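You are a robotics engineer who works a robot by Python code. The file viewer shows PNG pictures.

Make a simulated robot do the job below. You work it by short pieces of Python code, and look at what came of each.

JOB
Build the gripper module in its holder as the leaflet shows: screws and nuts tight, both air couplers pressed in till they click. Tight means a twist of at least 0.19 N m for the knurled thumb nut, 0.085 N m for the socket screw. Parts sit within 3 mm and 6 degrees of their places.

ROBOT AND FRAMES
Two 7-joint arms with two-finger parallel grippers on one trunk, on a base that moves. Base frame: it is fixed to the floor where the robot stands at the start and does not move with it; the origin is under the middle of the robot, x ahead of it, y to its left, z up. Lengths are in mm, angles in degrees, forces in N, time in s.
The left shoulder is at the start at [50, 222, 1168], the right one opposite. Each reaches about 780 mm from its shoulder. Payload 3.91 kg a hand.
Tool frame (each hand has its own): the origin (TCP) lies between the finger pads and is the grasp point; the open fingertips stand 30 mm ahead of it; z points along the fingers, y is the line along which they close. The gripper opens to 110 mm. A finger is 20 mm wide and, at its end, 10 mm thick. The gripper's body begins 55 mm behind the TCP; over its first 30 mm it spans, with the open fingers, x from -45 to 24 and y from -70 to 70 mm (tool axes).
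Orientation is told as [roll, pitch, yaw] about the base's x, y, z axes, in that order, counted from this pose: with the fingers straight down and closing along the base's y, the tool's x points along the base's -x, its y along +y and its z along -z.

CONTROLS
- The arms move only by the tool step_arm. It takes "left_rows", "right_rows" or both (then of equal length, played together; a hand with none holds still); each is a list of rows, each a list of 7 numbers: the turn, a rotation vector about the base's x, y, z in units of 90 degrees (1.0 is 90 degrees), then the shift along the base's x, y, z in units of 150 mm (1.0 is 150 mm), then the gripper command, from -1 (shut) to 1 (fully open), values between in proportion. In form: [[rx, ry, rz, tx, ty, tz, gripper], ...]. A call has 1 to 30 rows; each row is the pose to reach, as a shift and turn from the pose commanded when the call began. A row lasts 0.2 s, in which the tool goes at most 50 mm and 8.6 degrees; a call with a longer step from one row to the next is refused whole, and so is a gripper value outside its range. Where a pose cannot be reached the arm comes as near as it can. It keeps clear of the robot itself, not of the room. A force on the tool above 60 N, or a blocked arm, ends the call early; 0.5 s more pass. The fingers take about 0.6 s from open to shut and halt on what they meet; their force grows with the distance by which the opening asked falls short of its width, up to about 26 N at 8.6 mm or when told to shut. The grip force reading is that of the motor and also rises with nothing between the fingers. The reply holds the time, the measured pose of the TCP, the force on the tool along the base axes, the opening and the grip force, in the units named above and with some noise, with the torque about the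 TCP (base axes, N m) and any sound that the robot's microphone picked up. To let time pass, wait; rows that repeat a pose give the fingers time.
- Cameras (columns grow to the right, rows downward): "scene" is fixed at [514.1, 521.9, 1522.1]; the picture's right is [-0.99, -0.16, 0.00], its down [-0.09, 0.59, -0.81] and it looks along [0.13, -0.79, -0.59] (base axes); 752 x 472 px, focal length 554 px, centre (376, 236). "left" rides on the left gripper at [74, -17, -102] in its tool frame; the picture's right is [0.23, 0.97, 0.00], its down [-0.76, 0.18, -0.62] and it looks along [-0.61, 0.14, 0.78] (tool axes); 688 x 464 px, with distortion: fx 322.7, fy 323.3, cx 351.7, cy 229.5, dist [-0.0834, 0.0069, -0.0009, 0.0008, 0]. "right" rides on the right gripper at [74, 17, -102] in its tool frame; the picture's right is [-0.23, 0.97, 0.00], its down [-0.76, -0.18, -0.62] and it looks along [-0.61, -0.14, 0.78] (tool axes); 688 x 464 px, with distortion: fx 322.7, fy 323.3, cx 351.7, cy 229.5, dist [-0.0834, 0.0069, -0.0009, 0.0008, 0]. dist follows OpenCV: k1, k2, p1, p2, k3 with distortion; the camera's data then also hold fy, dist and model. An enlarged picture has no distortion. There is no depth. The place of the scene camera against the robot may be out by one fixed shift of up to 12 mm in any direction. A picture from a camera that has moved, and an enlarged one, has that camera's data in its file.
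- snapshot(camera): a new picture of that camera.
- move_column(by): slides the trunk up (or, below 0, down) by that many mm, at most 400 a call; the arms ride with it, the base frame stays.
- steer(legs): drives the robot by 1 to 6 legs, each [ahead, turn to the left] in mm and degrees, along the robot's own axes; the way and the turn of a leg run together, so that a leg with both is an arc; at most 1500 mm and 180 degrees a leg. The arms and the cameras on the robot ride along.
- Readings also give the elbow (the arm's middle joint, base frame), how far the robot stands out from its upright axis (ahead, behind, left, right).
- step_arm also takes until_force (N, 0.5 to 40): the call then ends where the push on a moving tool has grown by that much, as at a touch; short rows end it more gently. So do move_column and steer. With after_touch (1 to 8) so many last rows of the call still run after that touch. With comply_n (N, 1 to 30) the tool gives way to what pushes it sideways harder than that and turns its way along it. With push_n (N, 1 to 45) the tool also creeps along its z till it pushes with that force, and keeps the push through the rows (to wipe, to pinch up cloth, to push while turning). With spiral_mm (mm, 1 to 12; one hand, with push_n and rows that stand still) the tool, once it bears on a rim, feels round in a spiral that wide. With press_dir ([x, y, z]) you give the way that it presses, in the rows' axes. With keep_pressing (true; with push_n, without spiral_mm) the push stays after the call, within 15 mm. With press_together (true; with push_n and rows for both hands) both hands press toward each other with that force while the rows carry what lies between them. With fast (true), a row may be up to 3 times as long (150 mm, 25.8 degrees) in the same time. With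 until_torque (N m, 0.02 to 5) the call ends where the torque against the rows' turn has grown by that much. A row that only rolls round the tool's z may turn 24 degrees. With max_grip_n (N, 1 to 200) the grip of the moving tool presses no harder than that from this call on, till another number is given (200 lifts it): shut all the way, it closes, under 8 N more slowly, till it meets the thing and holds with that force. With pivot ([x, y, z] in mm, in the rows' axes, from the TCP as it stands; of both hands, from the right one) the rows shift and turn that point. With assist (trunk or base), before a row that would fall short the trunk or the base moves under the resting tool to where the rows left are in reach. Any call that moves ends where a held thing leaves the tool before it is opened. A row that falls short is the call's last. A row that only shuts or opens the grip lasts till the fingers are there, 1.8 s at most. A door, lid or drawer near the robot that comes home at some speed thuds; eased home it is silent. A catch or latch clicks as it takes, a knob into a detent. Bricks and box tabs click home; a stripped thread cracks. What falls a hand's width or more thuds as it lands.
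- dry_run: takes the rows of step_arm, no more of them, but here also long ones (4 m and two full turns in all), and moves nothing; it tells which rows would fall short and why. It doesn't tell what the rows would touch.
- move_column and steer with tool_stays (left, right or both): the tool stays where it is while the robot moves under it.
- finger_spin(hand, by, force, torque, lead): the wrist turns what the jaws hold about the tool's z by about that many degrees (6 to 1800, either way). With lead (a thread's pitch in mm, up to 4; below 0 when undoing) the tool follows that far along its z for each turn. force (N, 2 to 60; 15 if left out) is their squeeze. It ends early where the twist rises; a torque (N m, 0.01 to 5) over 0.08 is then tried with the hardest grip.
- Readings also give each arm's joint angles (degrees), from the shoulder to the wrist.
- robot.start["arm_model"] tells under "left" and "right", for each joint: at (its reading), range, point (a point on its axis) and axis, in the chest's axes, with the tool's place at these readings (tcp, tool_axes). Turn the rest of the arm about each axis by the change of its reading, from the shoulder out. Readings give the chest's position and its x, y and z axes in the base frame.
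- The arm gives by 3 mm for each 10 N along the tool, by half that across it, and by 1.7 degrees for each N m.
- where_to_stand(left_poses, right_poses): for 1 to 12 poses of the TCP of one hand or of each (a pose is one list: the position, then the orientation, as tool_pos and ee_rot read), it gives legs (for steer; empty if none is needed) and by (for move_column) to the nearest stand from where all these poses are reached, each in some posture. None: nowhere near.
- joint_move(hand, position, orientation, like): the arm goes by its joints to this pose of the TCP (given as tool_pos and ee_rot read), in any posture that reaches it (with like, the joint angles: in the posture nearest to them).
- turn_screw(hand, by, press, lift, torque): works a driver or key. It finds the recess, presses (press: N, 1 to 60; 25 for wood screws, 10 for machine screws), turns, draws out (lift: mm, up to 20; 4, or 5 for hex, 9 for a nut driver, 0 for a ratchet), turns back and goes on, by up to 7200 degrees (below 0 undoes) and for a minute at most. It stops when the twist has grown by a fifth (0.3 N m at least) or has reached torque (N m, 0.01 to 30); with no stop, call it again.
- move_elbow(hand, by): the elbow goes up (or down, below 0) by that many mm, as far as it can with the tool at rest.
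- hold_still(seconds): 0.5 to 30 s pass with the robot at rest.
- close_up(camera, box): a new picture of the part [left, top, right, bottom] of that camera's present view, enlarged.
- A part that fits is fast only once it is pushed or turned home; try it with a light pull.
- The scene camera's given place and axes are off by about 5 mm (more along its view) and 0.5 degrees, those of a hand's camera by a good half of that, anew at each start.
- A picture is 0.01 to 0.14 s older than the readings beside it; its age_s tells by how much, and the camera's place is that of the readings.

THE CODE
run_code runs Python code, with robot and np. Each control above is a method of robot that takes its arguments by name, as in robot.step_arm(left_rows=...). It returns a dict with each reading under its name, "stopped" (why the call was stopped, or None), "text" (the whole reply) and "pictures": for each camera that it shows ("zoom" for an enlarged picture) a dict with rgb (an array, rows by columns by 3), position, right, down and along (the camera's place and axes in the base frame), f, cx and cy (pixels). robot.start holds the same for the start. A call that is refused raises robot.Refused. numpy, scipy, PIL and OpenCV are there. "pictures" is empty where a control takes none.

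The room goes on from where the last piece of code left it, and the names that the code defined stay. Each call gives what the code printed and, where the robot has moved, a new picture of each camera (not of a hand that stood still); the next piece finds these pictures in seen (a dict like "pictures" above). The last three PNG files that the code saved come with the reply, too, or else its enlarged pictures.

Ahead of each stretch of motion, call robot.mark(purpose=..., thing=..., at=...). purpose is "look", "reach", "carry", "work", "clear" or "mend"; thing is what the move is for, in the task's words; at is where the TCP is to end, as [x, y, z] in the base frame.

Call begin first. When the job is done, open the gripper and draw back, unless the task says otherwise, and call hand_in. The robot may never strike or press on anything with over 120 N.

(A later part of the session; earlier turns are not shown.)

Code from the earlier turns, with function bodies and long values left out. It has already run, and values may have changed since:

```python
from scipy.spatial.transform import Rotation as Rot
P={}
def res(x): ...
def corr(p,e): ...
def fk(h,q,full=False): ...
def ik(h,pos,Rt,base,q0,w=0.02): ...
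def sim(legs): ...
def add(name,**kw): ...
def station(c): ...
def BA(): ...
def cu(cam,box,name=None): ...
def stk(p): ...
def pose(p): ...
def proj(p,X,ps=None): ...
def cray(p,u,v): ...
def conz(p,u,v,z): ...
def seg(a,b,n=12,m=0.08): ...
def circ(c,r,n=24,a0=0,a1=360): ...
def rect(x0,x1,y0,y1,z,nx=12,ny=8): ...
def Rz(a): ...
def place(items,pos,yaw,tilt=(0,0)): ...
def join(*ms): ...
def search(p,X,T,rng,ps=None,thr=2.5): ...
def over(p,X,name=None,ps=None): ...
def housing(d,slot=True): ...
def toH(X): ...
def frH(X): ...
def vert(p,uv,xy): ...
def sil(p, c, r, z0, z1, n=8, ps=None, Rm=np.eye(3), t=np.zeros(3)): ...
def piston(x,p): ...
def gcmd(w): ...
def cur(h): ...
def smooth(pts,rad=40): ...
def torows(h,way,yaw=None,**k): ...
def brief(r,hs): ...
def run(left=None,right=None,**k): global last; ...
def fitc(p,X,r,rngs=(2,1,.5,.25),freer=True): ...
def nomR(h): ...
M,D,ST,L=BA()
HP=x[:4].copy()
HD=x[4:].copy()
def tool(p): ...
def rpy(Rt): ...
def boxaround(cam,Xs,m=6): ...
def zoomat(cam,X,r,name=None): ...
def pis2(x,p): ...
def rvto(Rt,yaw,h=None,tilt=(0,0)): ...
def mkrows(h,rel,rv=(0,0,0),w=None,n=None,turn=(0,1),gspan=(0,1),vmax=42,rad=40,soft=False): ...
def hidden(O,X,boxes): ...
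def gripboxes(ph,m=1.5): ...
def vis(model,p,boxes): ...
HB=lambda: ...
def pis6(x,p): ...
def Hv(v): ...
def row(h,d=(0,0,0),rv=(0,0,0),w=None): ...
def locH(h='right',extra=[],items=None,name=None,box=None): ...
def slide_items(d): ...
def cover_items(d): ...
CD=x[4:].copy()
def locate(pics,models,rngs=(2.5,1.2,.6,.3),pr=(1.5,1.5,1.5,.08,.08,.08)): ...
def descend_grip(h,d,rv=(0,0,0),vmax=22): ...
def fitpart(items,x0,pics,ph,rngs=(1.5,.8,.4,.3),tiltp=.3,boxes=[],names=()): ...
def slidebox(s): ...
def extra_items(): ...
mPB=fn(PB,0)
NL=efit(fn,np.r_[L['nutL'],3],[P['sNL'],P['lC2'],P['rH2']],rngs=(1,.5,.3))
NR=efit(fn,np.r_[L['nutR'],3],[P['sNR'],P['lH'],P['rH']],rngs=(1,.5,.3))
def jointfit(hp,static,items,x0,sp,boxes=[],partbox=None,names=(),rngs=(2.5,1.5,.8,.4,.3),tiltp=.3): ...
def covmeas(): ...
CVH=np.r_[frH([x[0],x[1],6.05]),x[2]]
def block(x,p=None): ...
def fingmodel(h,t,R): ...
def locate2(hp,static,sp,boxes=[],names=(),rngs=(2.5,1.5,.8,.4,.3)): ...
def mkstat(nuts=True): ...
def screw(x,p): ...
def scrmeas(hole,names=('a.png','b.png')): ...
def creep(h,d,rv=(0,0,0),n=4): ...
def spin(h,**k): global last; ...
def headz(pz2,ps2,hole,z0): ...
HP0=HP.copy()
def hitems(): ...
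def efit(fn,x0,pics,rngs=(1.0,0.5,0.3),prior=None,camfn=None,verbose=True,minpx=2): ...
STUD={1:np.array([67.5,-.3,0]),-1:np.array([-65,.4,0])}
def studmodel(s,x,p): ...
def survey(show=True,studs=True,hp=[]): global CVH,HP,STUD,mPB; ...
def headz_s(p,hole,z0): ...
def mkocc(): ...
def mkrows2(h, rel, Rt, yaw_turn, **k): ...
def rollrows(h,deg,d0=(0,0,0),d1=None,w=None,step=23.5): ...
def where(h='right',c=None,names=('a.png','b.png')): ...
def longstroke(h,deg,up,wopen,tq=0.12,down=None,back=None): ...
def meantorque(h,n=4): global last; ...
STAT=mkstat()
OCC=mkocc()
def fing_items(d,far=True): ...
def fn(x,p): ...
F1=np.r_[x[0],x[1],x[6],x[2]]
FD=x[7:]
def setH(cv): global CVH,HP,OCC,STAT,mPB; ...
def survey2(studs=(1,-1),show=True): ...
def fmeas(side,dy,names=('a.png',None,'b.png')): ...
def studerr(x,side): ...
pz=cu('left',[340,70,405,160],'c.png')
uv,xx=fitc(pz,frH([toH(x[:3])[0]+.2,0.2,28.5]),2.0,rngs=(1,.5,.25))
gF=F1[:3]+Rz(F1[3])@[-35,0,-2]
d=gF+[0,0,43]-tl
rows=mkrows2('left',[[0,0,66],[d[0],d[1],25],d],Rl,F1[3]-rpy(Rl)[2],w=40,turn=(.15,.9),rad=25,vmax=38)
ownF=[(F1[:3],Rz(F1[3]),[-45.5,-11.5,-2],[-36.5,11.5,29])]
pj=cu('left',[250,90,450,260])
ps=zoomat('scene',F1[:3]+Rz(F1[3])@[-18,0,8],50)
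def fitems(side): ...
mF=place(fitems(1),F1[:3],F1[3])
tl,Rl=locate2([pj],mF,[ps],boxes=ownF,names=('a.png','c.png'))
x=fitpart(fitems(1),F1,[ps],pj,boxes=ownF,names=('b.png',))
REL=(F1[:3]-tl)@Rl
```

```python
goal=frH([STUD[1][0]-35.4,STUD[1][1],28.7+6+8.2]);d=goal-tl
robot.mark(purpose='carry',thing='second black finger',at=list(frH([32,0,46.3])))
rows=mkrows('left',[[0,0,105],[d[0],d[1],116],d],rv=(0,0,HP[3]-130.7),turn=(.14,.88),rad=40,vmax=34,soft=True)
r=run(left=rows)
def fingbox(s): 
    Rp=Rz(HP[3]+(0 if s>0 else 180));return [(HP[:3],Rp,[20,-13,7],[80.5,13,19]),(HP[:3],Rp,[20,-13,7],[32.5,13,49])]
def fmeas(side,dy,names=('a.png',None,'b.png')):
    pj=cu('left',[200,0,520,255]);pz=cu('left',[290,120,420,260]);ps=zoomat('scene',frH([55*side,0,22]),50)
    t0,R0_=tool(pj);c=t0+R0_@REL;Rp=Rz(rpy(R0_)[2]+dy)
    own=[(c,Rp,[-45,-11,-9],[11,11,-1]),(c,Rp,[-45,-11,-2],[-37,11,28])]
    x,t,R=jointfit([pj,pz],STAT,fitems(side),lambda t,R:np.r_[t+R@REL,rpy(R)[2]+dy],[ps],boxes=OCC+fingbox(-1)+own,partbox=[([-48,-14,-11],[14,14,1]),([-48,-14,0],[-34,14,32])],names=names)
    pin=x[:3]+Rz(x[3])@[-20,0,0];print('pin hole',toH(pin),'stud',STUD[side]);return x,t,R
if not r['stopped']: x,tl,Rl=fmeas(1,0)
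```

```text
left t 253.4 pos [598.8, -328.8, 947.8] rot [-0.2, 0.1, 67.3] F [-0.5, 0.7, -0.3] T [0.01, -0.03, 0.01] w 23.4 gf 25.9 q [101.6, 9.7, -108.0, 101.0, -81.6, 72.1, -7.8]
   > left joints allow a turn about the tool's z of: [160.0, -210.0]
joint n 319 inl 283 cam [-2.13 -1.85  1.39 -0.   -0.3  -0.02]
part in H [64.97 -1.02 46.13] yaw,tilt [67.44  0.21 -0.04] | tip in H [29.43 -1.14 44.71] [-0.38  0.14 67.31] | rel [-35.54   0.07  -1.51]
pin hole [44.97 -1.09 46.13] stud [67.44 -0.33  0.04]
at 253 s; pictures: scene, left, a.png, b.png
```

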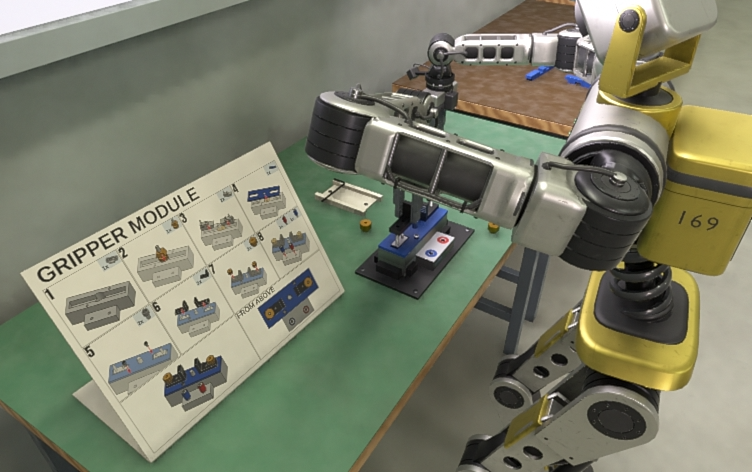

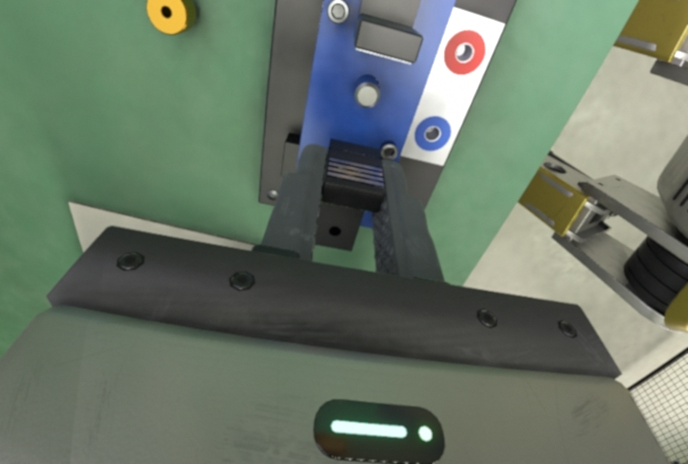

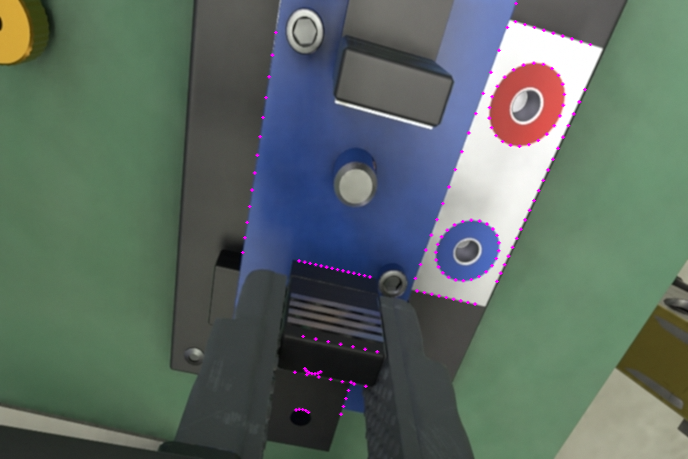

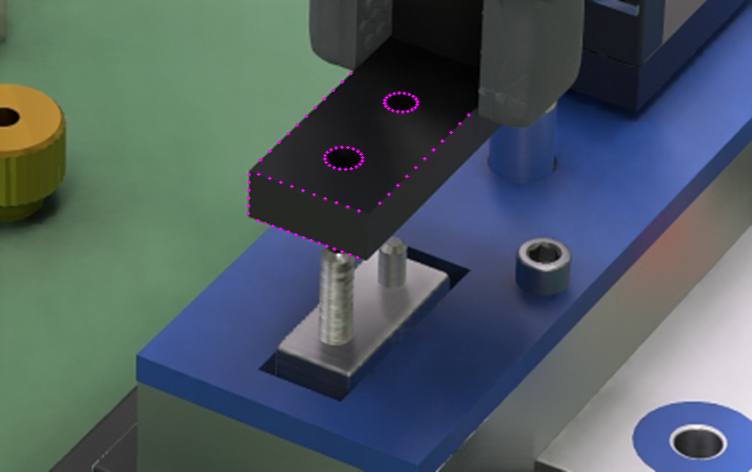

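```python
e=studerr(x,1);REL=(x[:3]-tl)@Rl
r=run(left=creep('left',e+[0,0,-5.5],n=4))
x,tl,Rl=fmeas(1,0);e=studerr(x,1);print(e)
if np.linalg.norm(e)<1.3:
    zz=toH(x[:3])[2]-18.0
    rows=[row('left',e+[0,0,-z]) for z in(.5,1.4,2.6,4.5,7,10,12,13.5,15,17,19,zz-1,zz,zz+.8,zz+1.6,zz+2.4,zz+3.2)]
    r=run(left=rows,until_force=7)
    x,tl,Rl=fmeas(1,0)
```

```text
left t 254.4 pos [598.6, -324.0, 942.1] rot [-0.2, 0.1, 67.3] F [0.4, 0.4, -1.0] T [-0.01, 0.02, 0.02] w 23.4 gf 26.0 q [101.1, 10.3, -108.7, 101.9, -82.5, 71.5, -7.5]
   > left joints allow a turn about the tool's z of: [160.0, -210.0]
joint n 318 inl 278 cam [-0.95  0.04  0.74  0.04 -0.2  -0.01]
part in H [69.39  0.6  40.04] yaw,tilt [67.27 -0.12  0.04] | tip in H [33.91  0.46 38.55] [-0.3   0.01 67.34] | rel [-35.48   0.08  -1.5 ]
pin hole [49.39  0.6  40.04] stud [67.44 -0.33  0.04]
[ 0.1  -2.16  0.  ]
at 254 s; pictures: scene, left, a.png, b.png
```

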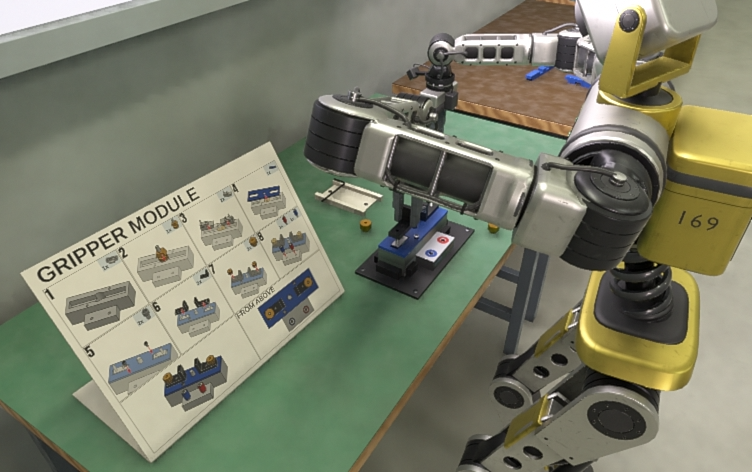

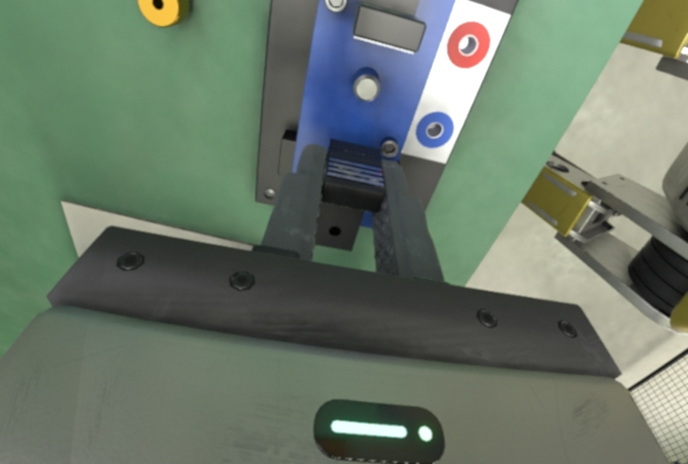

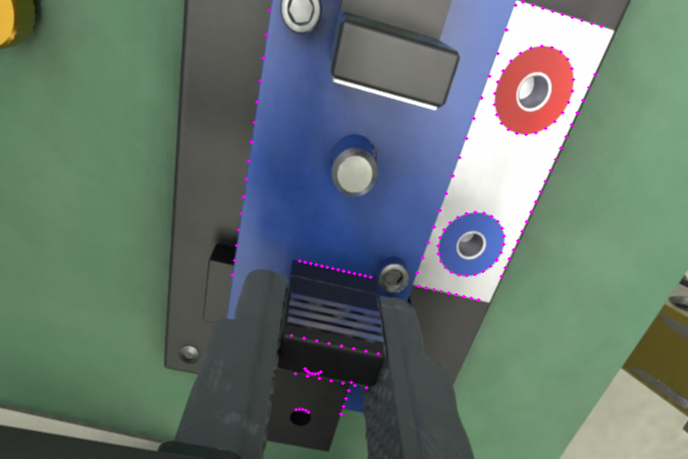

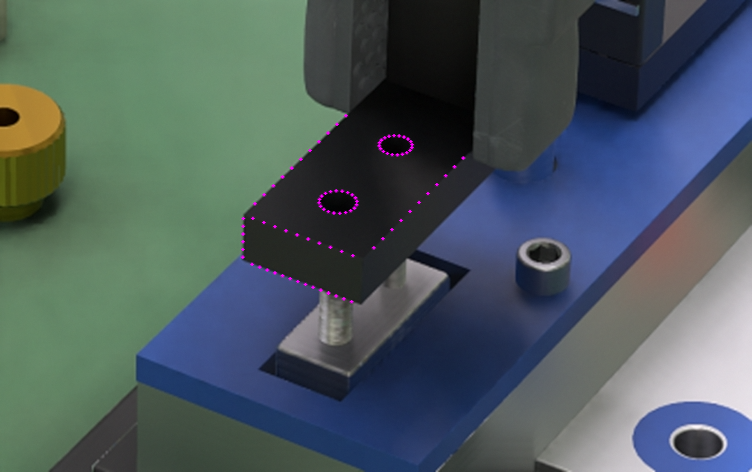

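```python
r=run(left=creep('left',e*.75+[0,0,-.1],n=3))
x,tl,Rl=fmeas(1,0);e=studerr(x,1);print(e)
if np.linalg.norm(e)<1.1:
    zz=toH(x[:3])[2]-18.0
    rows=[row('left',e*.7+[0,0,-z]) for z in(.5,1.4,2.6,4.5,7,10,12,13.5,15,17,19,zz-1,zz,zz+.8,zz+1.6,zz+2.4,zz+3.2)]
    r=run(left=rows,until_force=7)
    x,tl,Rl=fmeas(1,0)
```

```text
left t 255.4 pos [598.0, -325.3, 941.2] rot [-0.2, 0.1, 67.4] F [1.0, 0.1, -1.0] T [-0.02, 0.02, -0.01] w 23.4 gf 25.8 q [101.1, 10.2, -108.6, 101.6, -82.4, 71.5, -7.6]
   > left joints allow a turn about the tool's z of: [160.0, -210.0]
joint n 325 inl 292 cam [-0.89 -0.63  1.1   0.03 -0.22 -0.01]
part in H [68.37 -0.1  40.02] yaw,tilt [67.27 -0.14  0.08] | tip in H [32.86 -0.22 38.58] [-0.32  0.02 67.32] | rel [-35.51   0.06  -1.46]
pin hole [48.37 -0.11 40.02] stud [67.44 -0.33  0.04]
[-0.15 -0.95  0.  ]
left t 259.5 pos [598.3, -324.8, 920.6] rot [-0.2, 0.1, 67.3] F [0.2, 0.3, 0.8] T [0.0, 0.02, -0.01] w 23.4 gf 25.9 q [98.8, 9.4, -110.4, 100.8, -84.8, 69.8, -7.2]
   > left joints allow a turn about the tool's z of: [160.0, -180.0]
   > stopped in row 17 (left hand): the force on the tool changed by as much as was asked; the commanded pose now lies on the row's line, as far along as the tool got
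STOPPED stopped in row 17 (left hand): the force on the tool changed by as much as was asked; the commanded pose now lies on the row's line, as far along as the tool got
joint n 297 inl 256 cam [-2.16 -0.89  0.27 -0.03 -0.11 -0.02]
part in H [67.77 -0.19 18.71] yaw,tilt [67.22 -0.34 -0.04] | tip in H [32.36 -0.42 17.22] [-0.28  0.13 67.37] | rel [-35.41   0.14  -1.57]
pin hole [47.77 -0.18 18.71] stud [67.44 -0.33  0.04]
at 259 s; pictures: scene, left, a.png, b.png
```

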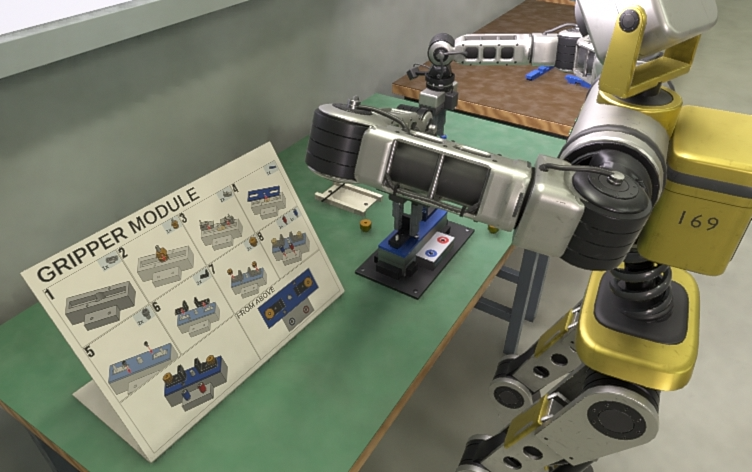

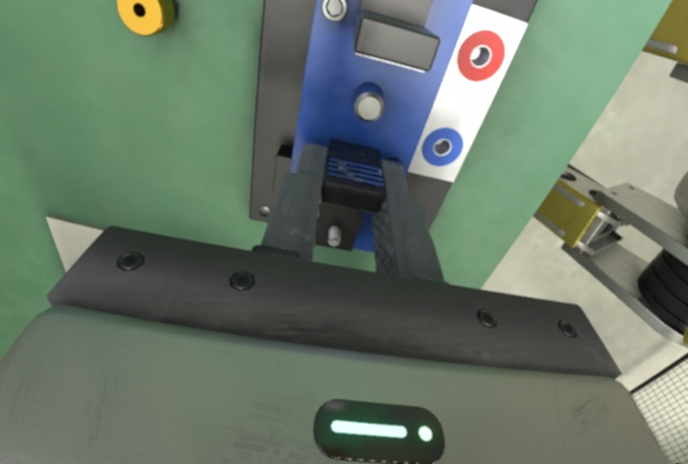

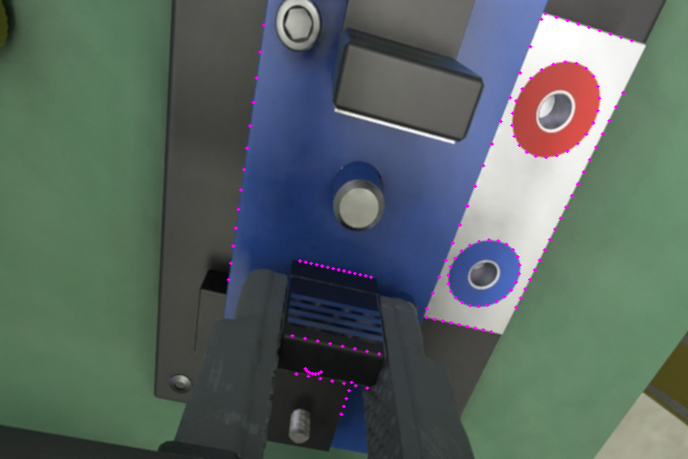

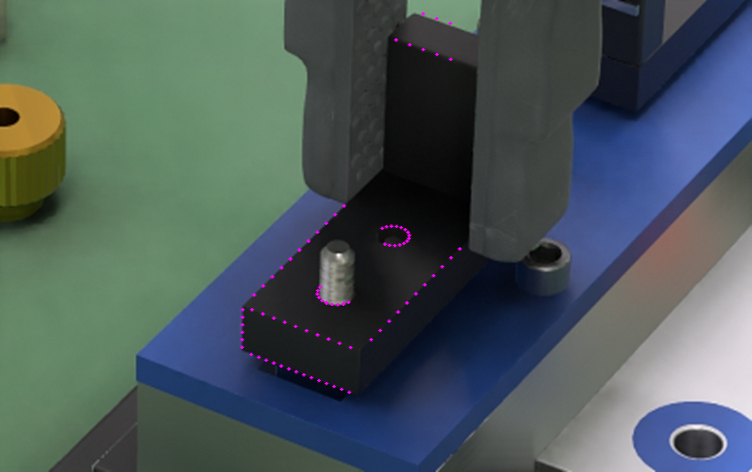

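```python
def nutmodel(x,p,d,tilt=(0,0)):
    ro,rt,hk,rc,hh=d;Rm=Rot.from_rotvec(np.radians([tilt[0],tilt[1],0])).as_matrix()
    s1,a=sil(p,(0,0),ro,-2,-hk+1.5,8,Rm=Rm,t=np.array(x[:3]))
    it=[circ((0,0,0),3.1,24),circ((0,0,0),rt,20,a+100,a+260),circ((0,0,-hk),ro-.2,16,a-70,a+70)]+s1
    if p['cam']=='s': it+=[circ((0,0,-hh),rc,10,a-60,a+60)]
    return place(it,x[:3],0,tilt)
ND=efit(lambda x,p:nutmodel(NL,p,x),[12,11.5,14,7,20],[P['sNL']],rngs=(1.5,.8,.4,.3));print(ND);over(P['sNL'],nutmodel(NL,P['sNL'],ND)[0],'c.png')
robot.mark(purpose='clear',thing='second black finger',at=list(tl+[0,0,80]))
r=run(left=[row('left',(0,0,.3),w=40)])
gN=NL[:3]+[0,0,-9];d=gN+[0,0,24]-tl
robot.mark(purpose='reach',thing='thumb nut',at=list(gN+[0,0,30]))
rows=mkrows2('left',[[0,0,56],[d[0],d[1],40],d],Rl,0,rad=22,vmax=34)
r=run(left=rows)
OCC=mkocc()+fingbox(1)+fingbox(-1)
pj=cu('left',[280,90,420,200]);pw=cu('left',[450,20,688,300]);ps=zoomat('scene',gN+[0,0,15],50)
tl,Rl=locate2([pj,pw],join(nutmodel(NL,pj,ND),STAT),[ps],boxes=OCC,names=('a.png',None,'b.png'));print(gN-tl)
```

```text
fit n 86 inl 57
[12.57 11.54 13.05  8.02 19.99]
left t 260.0 pos [598.3, -324.8, 920.5] rot [-0.2, 0.1, 67.3] F [-0.1, 0.3, 0.5] T [0.03, 0.04, -0.01] w 40.3 gf 0.0 q [98.8, 9.4, -110.4, 100.8, -84.8, 69.7, -7.2]
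   > left joints allow a turn about the tool's z of: [160.0, -180.0]
left t 262.2 pos [695.4, -405.7, 884.3] rot [0.2, 0.2, 67.4] F [0.3, -0.5, 0.6] T [0.02, -0.02, -0.02] w 40.3 gf 0.0 q [88.0, -6.8, -108.6, 56.9, -81.2, 73.6, -33.4]
   > left joints allow a turn about the tool's z of: [130.0, -210.0]
loc n 205 inl 146 cam [-0.65 -0.64  2.9  -0.07  0.08 -0.18] tip [ 696.2  -408.29  854.51] H [  -5.35 -121.55  -19.3 ] [ 0.28  0.14 67.19]
[ -1.67  -0.95 -23.54]
at 262 s; pictures: scene, left, c.png, a.png, b.png
```

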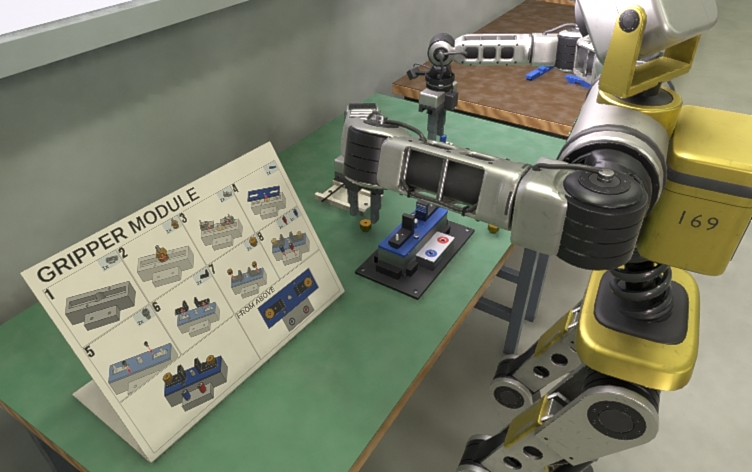

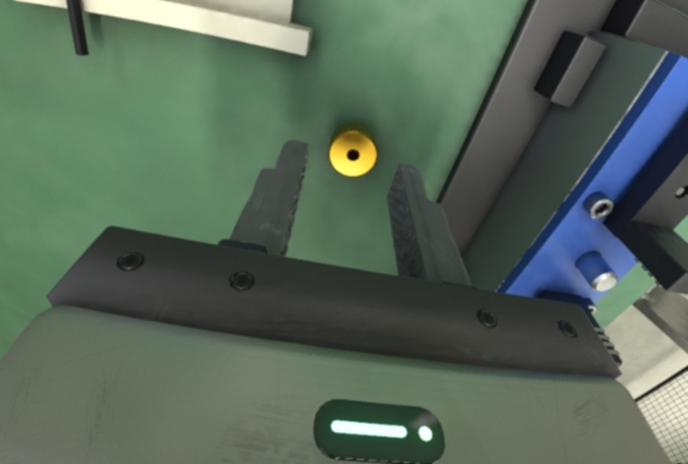

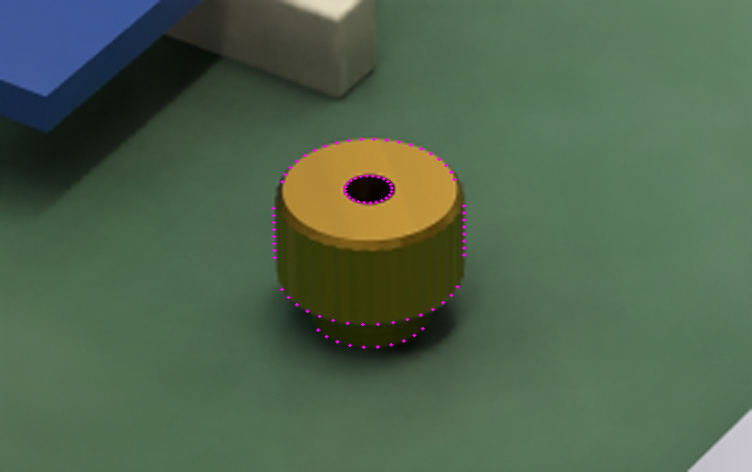

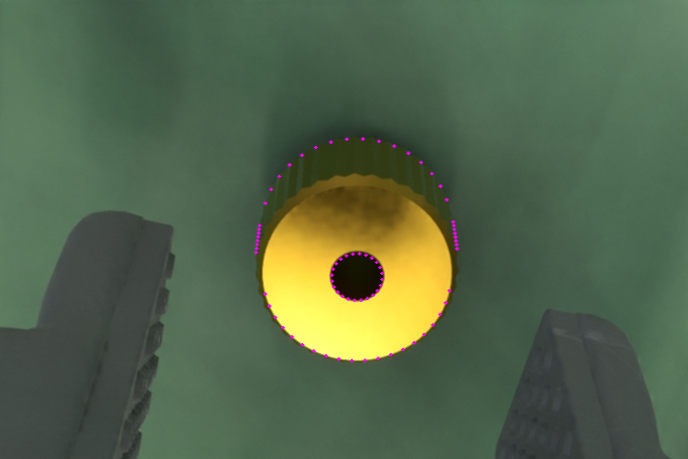

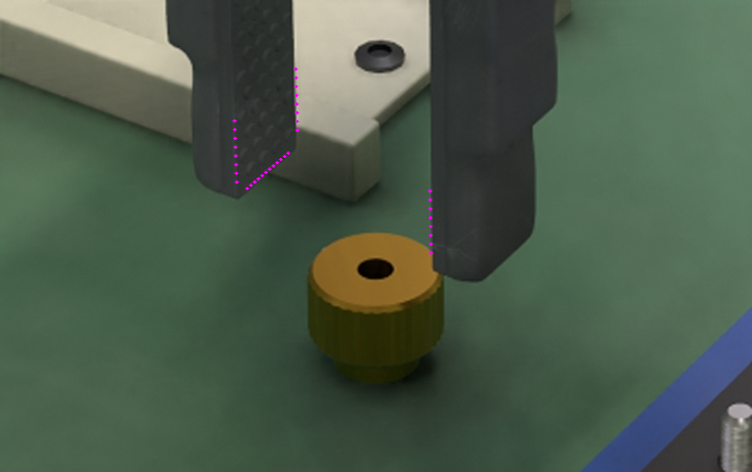

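```python
def nutloc(N,extra=True):
    pj=cu('left',[280,100,420,215]);ps=zoomat('scene',N[:3],50)
    return locate2([pj],nutmodel(N,pj,ND),[ps] if extra else [],names=('a.png','b.png'))
def nutgrip(N,extra=True):
    global tl,Rl
    gN=N[:3]+[0,0,-9];d=gN-tl
    run(left=mkrows('left',[d*[.7,.7,.35],d*[.7,.7,1]],n=4))
    tl,Rl=nutloc(N,extra);e=gN-tl;print('err',e,e@Rl)
    e[2]=0;c=e*.8 if np.linalg.norm(e)>.6 else e*0
    if np.linalg.norm(e)<2.5:
        run(left=([row('left',c*.6),row('left',c)] if c.any() else [])+[row('left',c,w=0)]*2)
        tl,Rl=nutloc(N,extra);print('rel',(N[:3]-tl)@Rl)
nutgrip(NL)
```

```text
left t 263.4 pos [691.4, -409.0, 860.1] rot [0.1, 0.2, 67.4] F [-0.6, 0.2, 0.0] T [-0.01, -0.04, 0.01] w 40.3 gf 0.1 q [85.4, -7.7, -109.8, 55.4, -82.5, 71.6, -33.5]
   > left joints allow a turn about the tool's z of: [130.0, -210.0]
loc n 110 inl 83 cam [-0.43 -0.7   1.13  0.01  0.    0.04] tip [ 693.15 -409.08  831.04] H [  -7.26 -119.04  -42.77] [ 0.33  0.07 67.47]
err [ 1.38 -0.15 -0.07] [-0.39 -1.33  0.06]
left t 264.7 pos [693.4, -408.8, 860.7] rot [0.1, 0.2, 67.5] F [1.2, -0.4, 0.0] T [0.01, -0.02, 0.01] w 23.6 gf 25.6 q [85.3, -8.0, -109.7, 54.6, -82.4, 71.7, -33.9]
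   > left_mean force: [0.23, 0.2, -0.12]
   > right_mean force: [0.12, -0.07, -0.23]
   > left joints allow a turn about the tool's z of: [130.0, -210.0]
loc n 75 inl 51 cam [-0.14 -0.31  0.83 -0.    0.01 -0.01] tip [ 694.26 -409.91  830.91] H [  -7.6  -120.39  -42.9 ] [ 0.23  0.23 67.49]
rel [-0.69  0.05 -9.06]
at 265 s; pictures: scene, left, a.png, b.png
```

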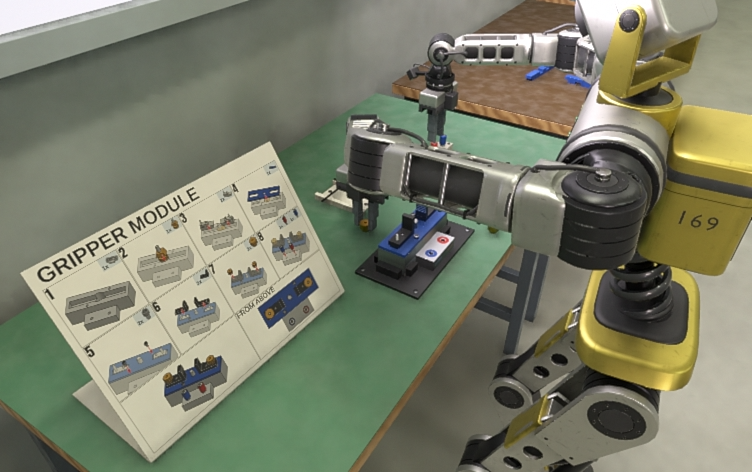

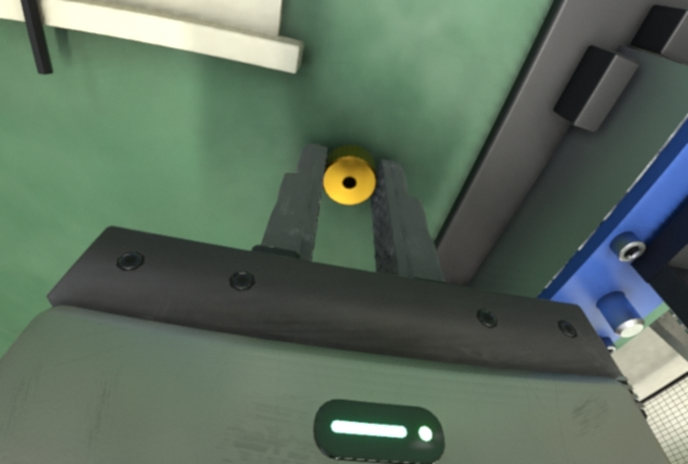

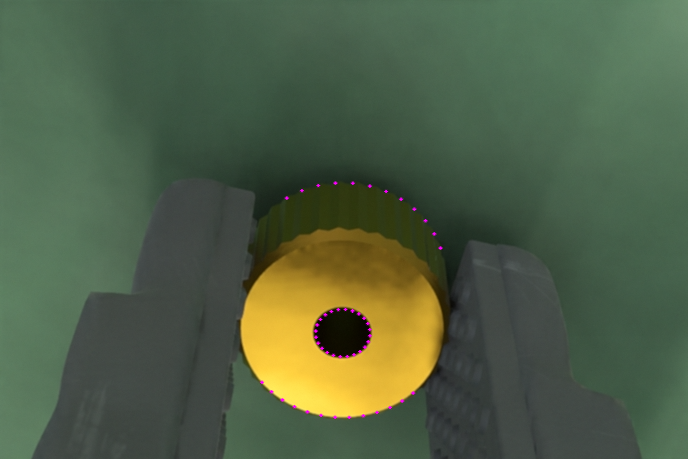

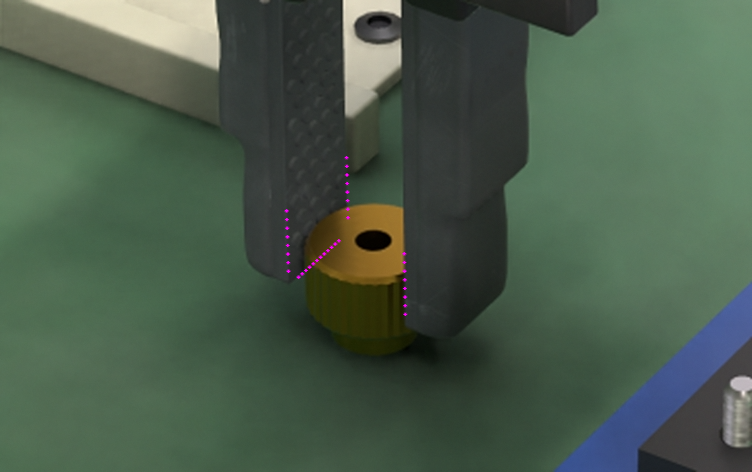

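```python
NREL=(NL[:3]-tl)@Rl
goal=frH([STUD[-1][0]-.7,STUD[-1][1],28.6+21+11]);d=goal-tl
robot.mark(purpose='carry',thing='thumb nut',at=list(frH([-67,0,68])))
rows=mkrows2('left',[[0,0,112],[d[0],d[1],d[2]+14],d],Rl,0,rad=45,vmax=32,soft=True)
r=run(left=rows)
def nutmeas(side,stud=False,names=('a.png','c.png','b.png')):
    pj=cu('left',[190,0,530,255]);pz=cu('left',[295,105,410,215]);t0,R0_=tool(pj);ps=zoomat('scene',t0+[0,0,-5],50)
    c=t0+R0_@NREL;a=np.degrees(np.arctan2(*(pose(ps)[0]-c)[[1,0]]))
    it=[circ((0,0,0),3.25,24),circ((0,0,0),ND[1],36),circ((0,0,-20),8,10,a-60,a+60)]
    own=[(c,np.eye(3),[-8.5,-8.5,-13],[8.5,8.5,-1.5])]
    x,t,R=jointfit([pj,pz],STAT,it,lambda t,R:np.r_[t+R@NREL,0],[ps],boxes=OCC+own,partbox=[([-14,-14,-21],[14,14,1])],names=names,tiltp=.5)
    if stud:
        uv,xx=fitc(pz,frH([STUD[side][0],STUD[side][1],28.6]),2.0,rngs=(1,.5,.25));print('stud tip',toH(np.r_[xx[:2],HP[2]]),xx[2])
        over(pz,circ(np.r_[xx[:2],HP[2]+28.6],xx[2])[0],'c.png')
    return x,t,R
if not r['stopped']: x,tl,Rl=nutmeas(-1,True)
```

```text
left t 267.3 pos [559.4, -417.0, 964.1] rot [0.1, 0.2, 67.5] F [-0.2, 0.7, -0.5] T [0.0, 0.02, -0.03] w 23.6 gf 26.0 q [100.9, -7.7, -103.9, 84.8, -77.4, 75.8, -6.4]
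   > left joints allow a turn about the tool's z of: [160.0, -190.0]
joint n 202 inl 170 cam [-1.56 -0.09 -0.61  0.03 -0.01 -0.02]
part in H [-66.31   0.73  69.68] yaw,tilt [-0.21 -0.03 -0.21] | tip in H [-66.69   0.87  59.89] [ 0.15  0.19 67.4 ] | rel [-0.35 -0.12 -9.79]
stud tip [-67.59   0.49   0.  ] 1.9705292239603778
at 267 s; pictures: scene, left, a.png, b.png, c.png
```

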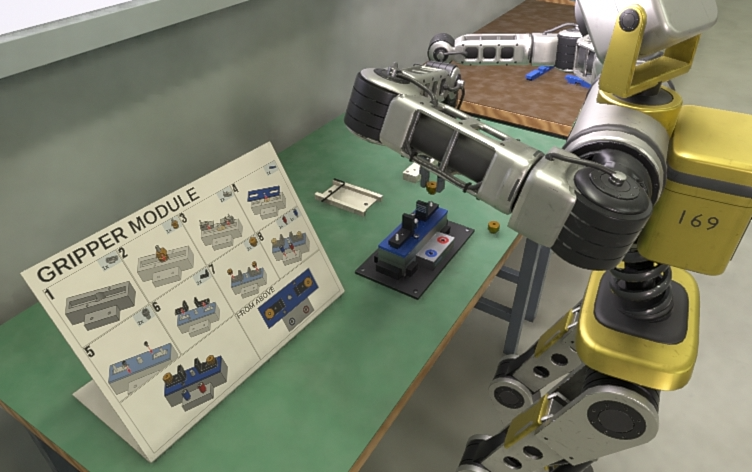

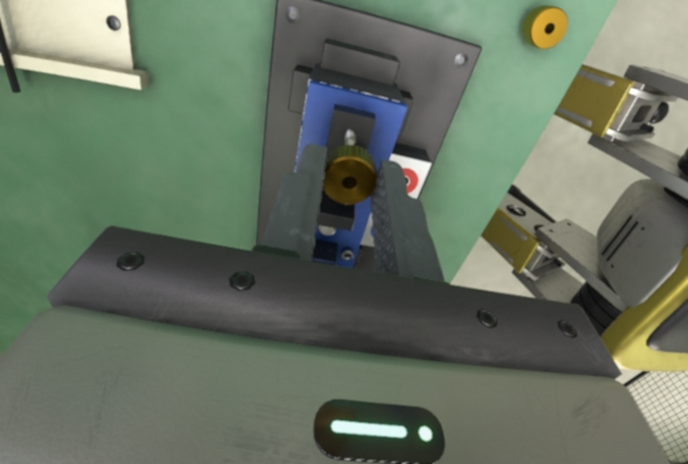

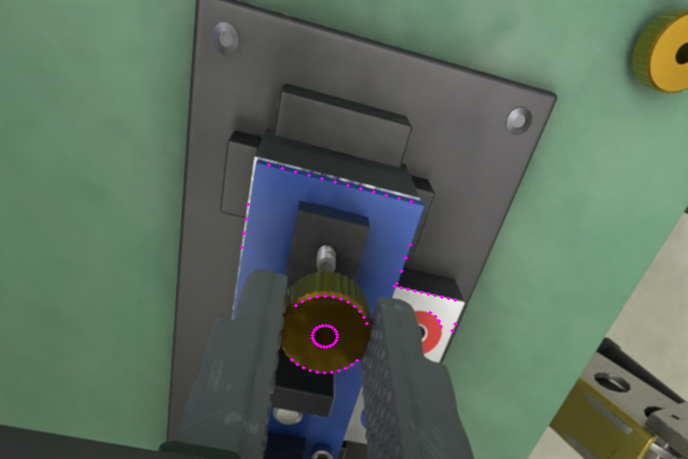

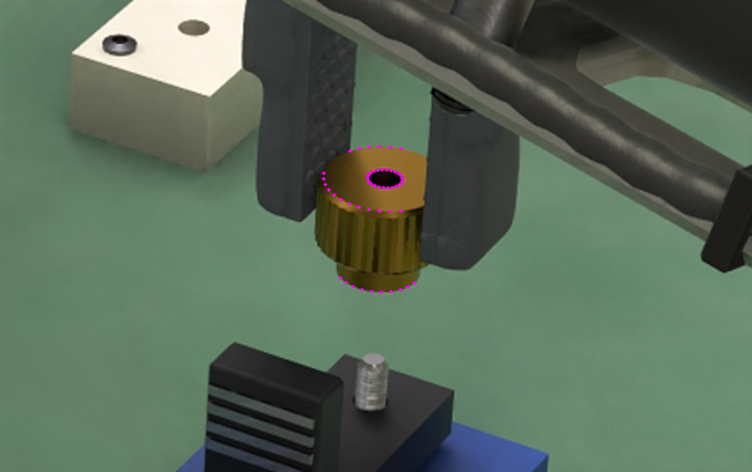

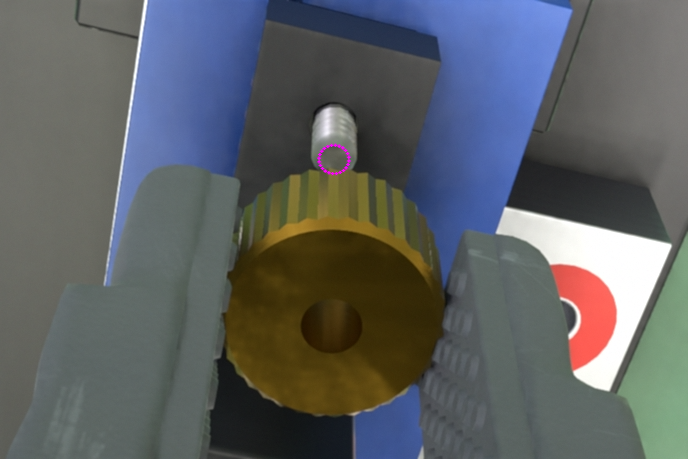

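```python
def studtri(side):
    pz=cu('left',[295,105,410,215]);ps=zoomat('scene',frH([67*side,0,28]),30)
    X=efit(lambda x,p:circ(x,2.0,20),frH([STUD[side][0],STUD[side][1],28.6]),[pz,ps],rngs=(.8,.4,.25),prior=[2,2,.3]);print('stud',toH(X));STUD[side][:2]=toH(X)[:2]
studtri(-1);NREL=(x[:3]-tl)@Rl
def nutplace(side):
    global x,tl,Rl,r
    e=studerr(x,side);dz=toH(x[:3])[2]-20-28.6-2.2
    run(left=creep('left',e*.7+[0,0,-dz],n=4))
    x,tl,Rl=nutmeas(side);e=studerr(x,side);print('err',e)
    if np.linalg.norm(e)>1.1:
        run(left=creep('left',e*.75,n=3));x,tl,Rl=nutmeas(side);e=studerr(x,side);print('err',e)
    if np.linalg.norm(e)<1.1:
        rows=[row('left',e*.75+[0,0,-z]) for z in(.5,1.4,2.4,3.4,4.4,5.4,6.4,7.4,8.4,9.4,10.4,11.4)]
        r=run(left=rows,until_force=4)
        x,tl,Rl=nutmeas(side)
nutplace(-1)
```

```text
fit n 38 inl 30
stud [-67.57   0.46  28.66]
left t 268.4 pos [559.2, -418.5, 946.2] rot [-0.3, -0.1, 67.5] F [-0.2, 0.4, -1.1] T [-0.01, -0.01, 0.02] w 23.6 gf 26.0 q [99.1, -8.5, -105.8, 84.4, -79.2, 74.1, -5.9]
   > left joints allow a turn about the tool's z of: [160.0, -190.0]
joint n 177 inl 150 cam [-0.95  0.64  1.92  0.   -0.04 -0.  ]
part in H [-65.59   0.62  51.72] yaw,tilt [-0.13  0.26 -0.23] | tip in H [-66.24   0.6   42.57] [-0.19 -0.08 67.43] | rel [-0.67 -0.   -9.15]
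err [-0.61 -1.9   0.  ]
left t 269.5 pos [557.7, -419.2, 946.3] rot [-0.3, -0.1, 67.5] F [0.6, -0.4, -0.5] T [0.01, 0.01, 0.0] w 23.6 gf 25.9 q [99.2, -8.8, -105.7, 84.3, -79.1, 74.2, -5.7]
   > left joints allow a turn about the tool's z of: [160.0, -190.0]
joint n 180 inl 152 cam [-2.04  1.32  1.31  0.01 -0.05 -0.  ]
part in H [-67.59   1.77  52.52] yaw,tilt [-0.77  0.1  -0.27] | tip in H [-68.08   1.75  43.09] [-0.38 -0.14 67.45] | rel [-0.51 -0.04 -9.43]
err [ 1.21 -0.49  0.  ]
at 269 s; pictures: scene, left, a.png, c.png, b.png
```

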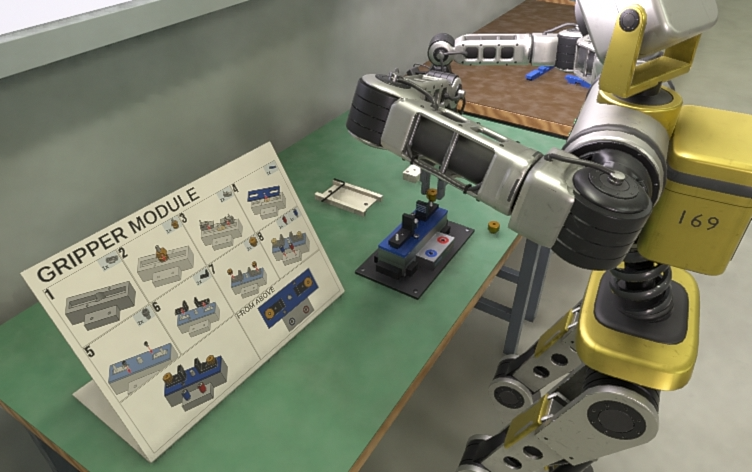

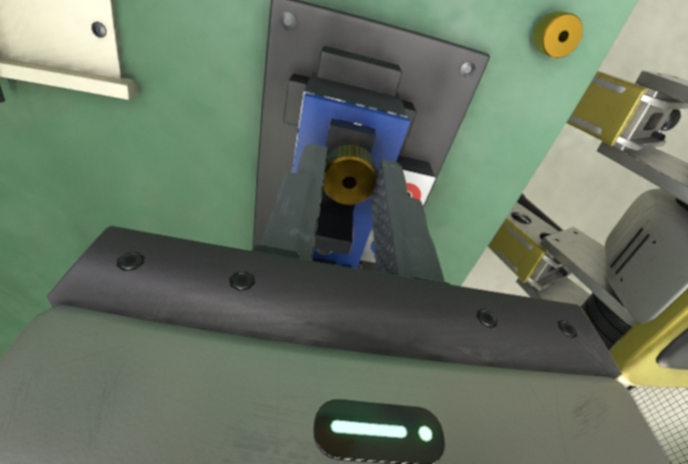

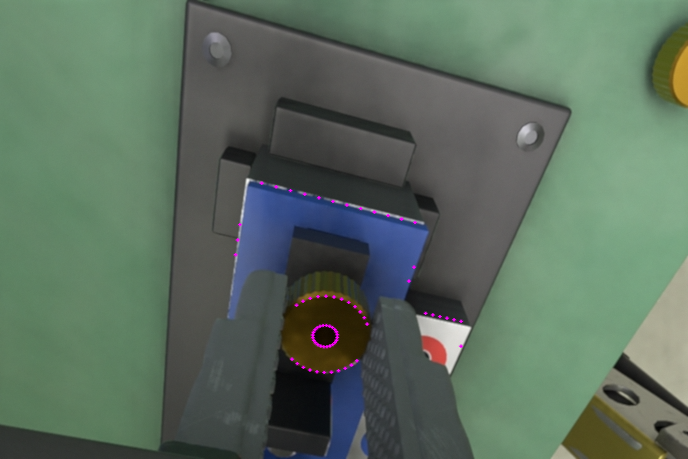

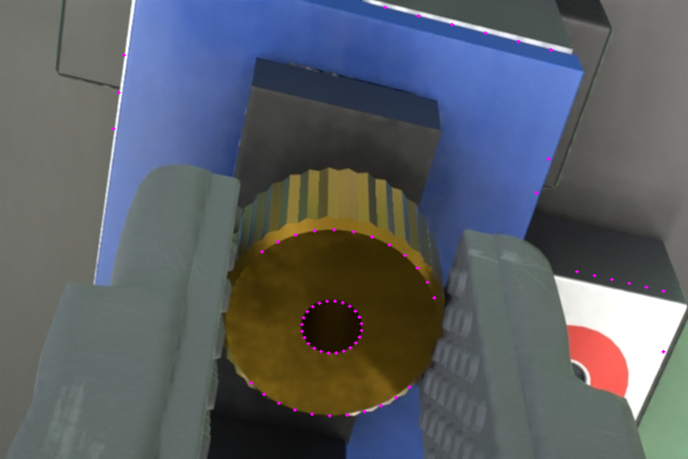

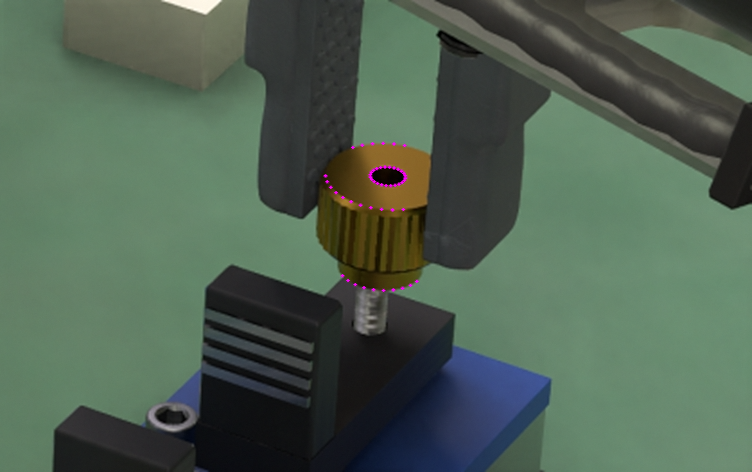

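```python
bc=np.mean([L[k] for k in('bolt1','bolt2','bolt3','bolt4')],0);print(bc,[ (L[k]-bc)@Rz(HP0[3]) for k in('bolt1','bolt2','bolt3','bolt4')])
def holder(x,p=None):
    it=[circ((a*x[3],b*x[4],0),x[6],20) for a in(1,-1) for b in(1,-1)]
    return place(it,[x[0],x[1],x[5]],x[2])
sb=[zoomat('scene',L[k],30) for k in('bolt1','bolt2','bolt3')]
HO=efit(holder,[bc[0],bc[1],HP0[3],112.8,58,bc[2]-1,5],sb+[P[k] for k in('lJ2','rH2','lH2','rH')],rngs=(1,.6,.3,.3));print(HO)
def mkstat(nuts=False):
    ci_=cover_items(CD)
    it=[place(housing(HD,False)[6:]+[seg((-88,-29,0),(-88,29,0),12)],HP[:3],HP[3]),mPB,place(ci_[1:2]+ci_[3:4],CVH[:3],CVH[3]),holder(HO)]+[circ(N[:3],3.2,20) for N in NUTS]
    return join(*it)
NUTS=[NR];STAT=mkstat()
def nutmeas(side,stud=False,names=('a.png','c.png','b.png')):
    pj=cu('left',[190,0,600,270]);pz=cu('left',[285,80,450,215]);t0,R0_=tool(pj);ps=zoomat('scene',t0+[0,0,-5],50)
    c=t0+R0_@NREL;a=np.degrees(np.arctan2(*(pose(ps)[0]-c)[[1,0]]))
    it=[circ((0,0,0),3.25,24),circ((0,0,0),ND[1],36),circ((0,0,-20),8,10,a-60,a+60)]
    own=[(c,np.eye(3),[-8.5,-8.5,-13],[8.5,8.5,-1.5])]
    return jointfit([pj,pz],STAT,it,lambda t,R:np.r_[t+R@NREL,0],[ps],boxes=OCC+own,partbox=[([-14,-14,-21],[14,14,1])],names=names,tiltp=.5)
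NREL=np.array([-.69,.05,-9.06])
x,tl,Rl=nutmeas(-1);print(studerr(x,-1))
```

```text
[ 577.56 -353.46  828.45] [array([-112.94,   58.16,    0.01]), array([112.81,  58.04,   0.01]), array([112.97, -58.15,   0.  ]), array([-112.84,  -58.05,   -0.02])]
fit n 227 inl 172
[ 577.47 -353.23   67.31  112.86   58.11  829.09    4.88]
joint n 245 inl 225 cam [-2.32 -0.47  1.14  0.03 -0.14 -0.03]
part in H [-68.77   1.21  51.59] yaw,tilt [ 0.01  0.29 -0.65] | tip in H [-69.71   1.1   42.97] [-0.45 -0.19 67.42] | rel [-0.97  0.04 -8.62]
[1.16 0.81 0.  ]
at 269 s; pictures: a.png, c.png, b.png
```

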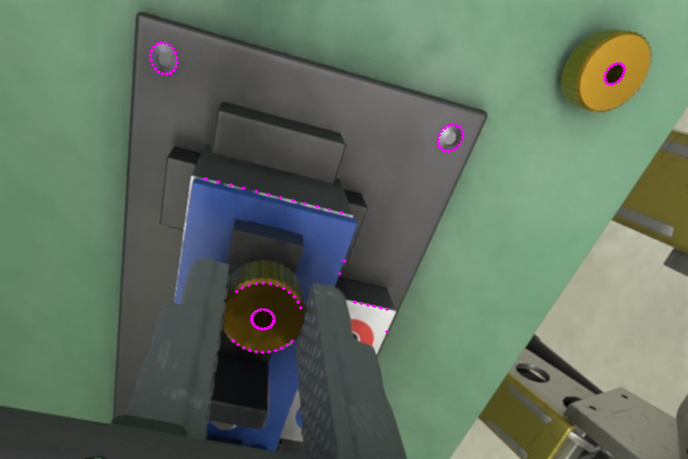

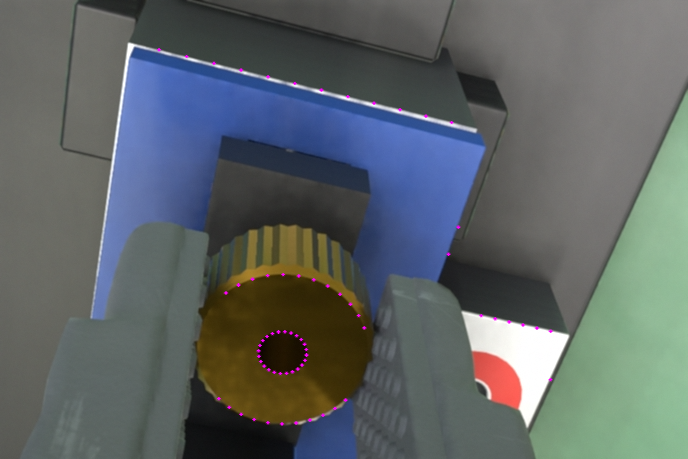

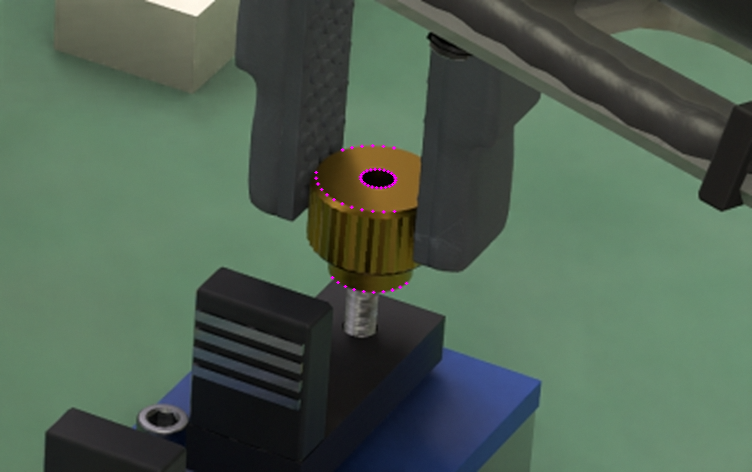

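```python
e=studerr(x,-1)
run(left=creep('left',e*.6+[0,0,-1.6],n=3))
x,tl,Rl=nutmeas(-1);e=studerr(x,-1);print('err',e)
if np.linalg.norm(e)<1.0:
    rows=[row('left',e*.6+[0,0,-z]) for z in(.5,1.4,2.4,3.4,4.4,5.4,6.4,7.4,8.4,9.4,10.4,11.4)]
    r=run(left=rows,until_force=4)
    x,tl,Rl=nutmeas(-1)
```

```text
left t 270.4 pos [558.3, -419.2, 945.1] rot [-0.3, -0.1, 67.5] F [0.3, 0.1, -0.8] T [0.03, -0.01, 0.0] w 23.6 gf 26.4 q [99.0, -8.7, -105.8, 84.2, -79.3, 74.1, -5.9]
   > left joints allow a turn about the tool's z of: [160.0, -190.0]
joint n 246 inl 227 cam [-2.37 -0.97  0.84 -0.03 -0.2  -0.  ]
part in H [-68.32   0.25  50.11] yaw,tilt [ 0.01  0.38 -0.58] | tip in H [-69.28   0.11  41.53] [-0.44 -0.24 67.41] | rel [-1.    0.07 -8.57]
err [0.1  0.77 0.  ]
left t 273.1 pos [559.3, -418.7, 937.3] rot [-0.2, -0.1, 67.4] F [0.2, 0.5, 0.4] T [0.02, 0.02, -0.01] w 23.6 gf 26.2 q [98.3, -8.8, -106.5, 84.1, -79.9, 73.5, -5.8]
   > left joints allow a turn about the tool's z of: [160.0, -190.0]
   > stopped in row 11 (left hand): the force on the tool changed by as much as was asked; the commanded pose now lies on the row's line, as far along as the tool got
STOPPED stopped in row 11 (left hand): the force on the tool changed by as much as was asked; the commanded pose now lies on the row's line, as far along as the tool got
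joint n 240 inl 219 cam [-1.22 -0.5  -0.1   0.03 -0.23 -0.05]
part in H [-67.41   0.5   42.56] yaw,tilt [ 0.    0.21 -0.31] | tip in H [-68.36   0.38  33.92] [-0.43 -0.18 67.4 ] | rel [-0.98  0.05 -8.64]
at 273 s; pictures: scene, left, a.png, c.png, b.png
```

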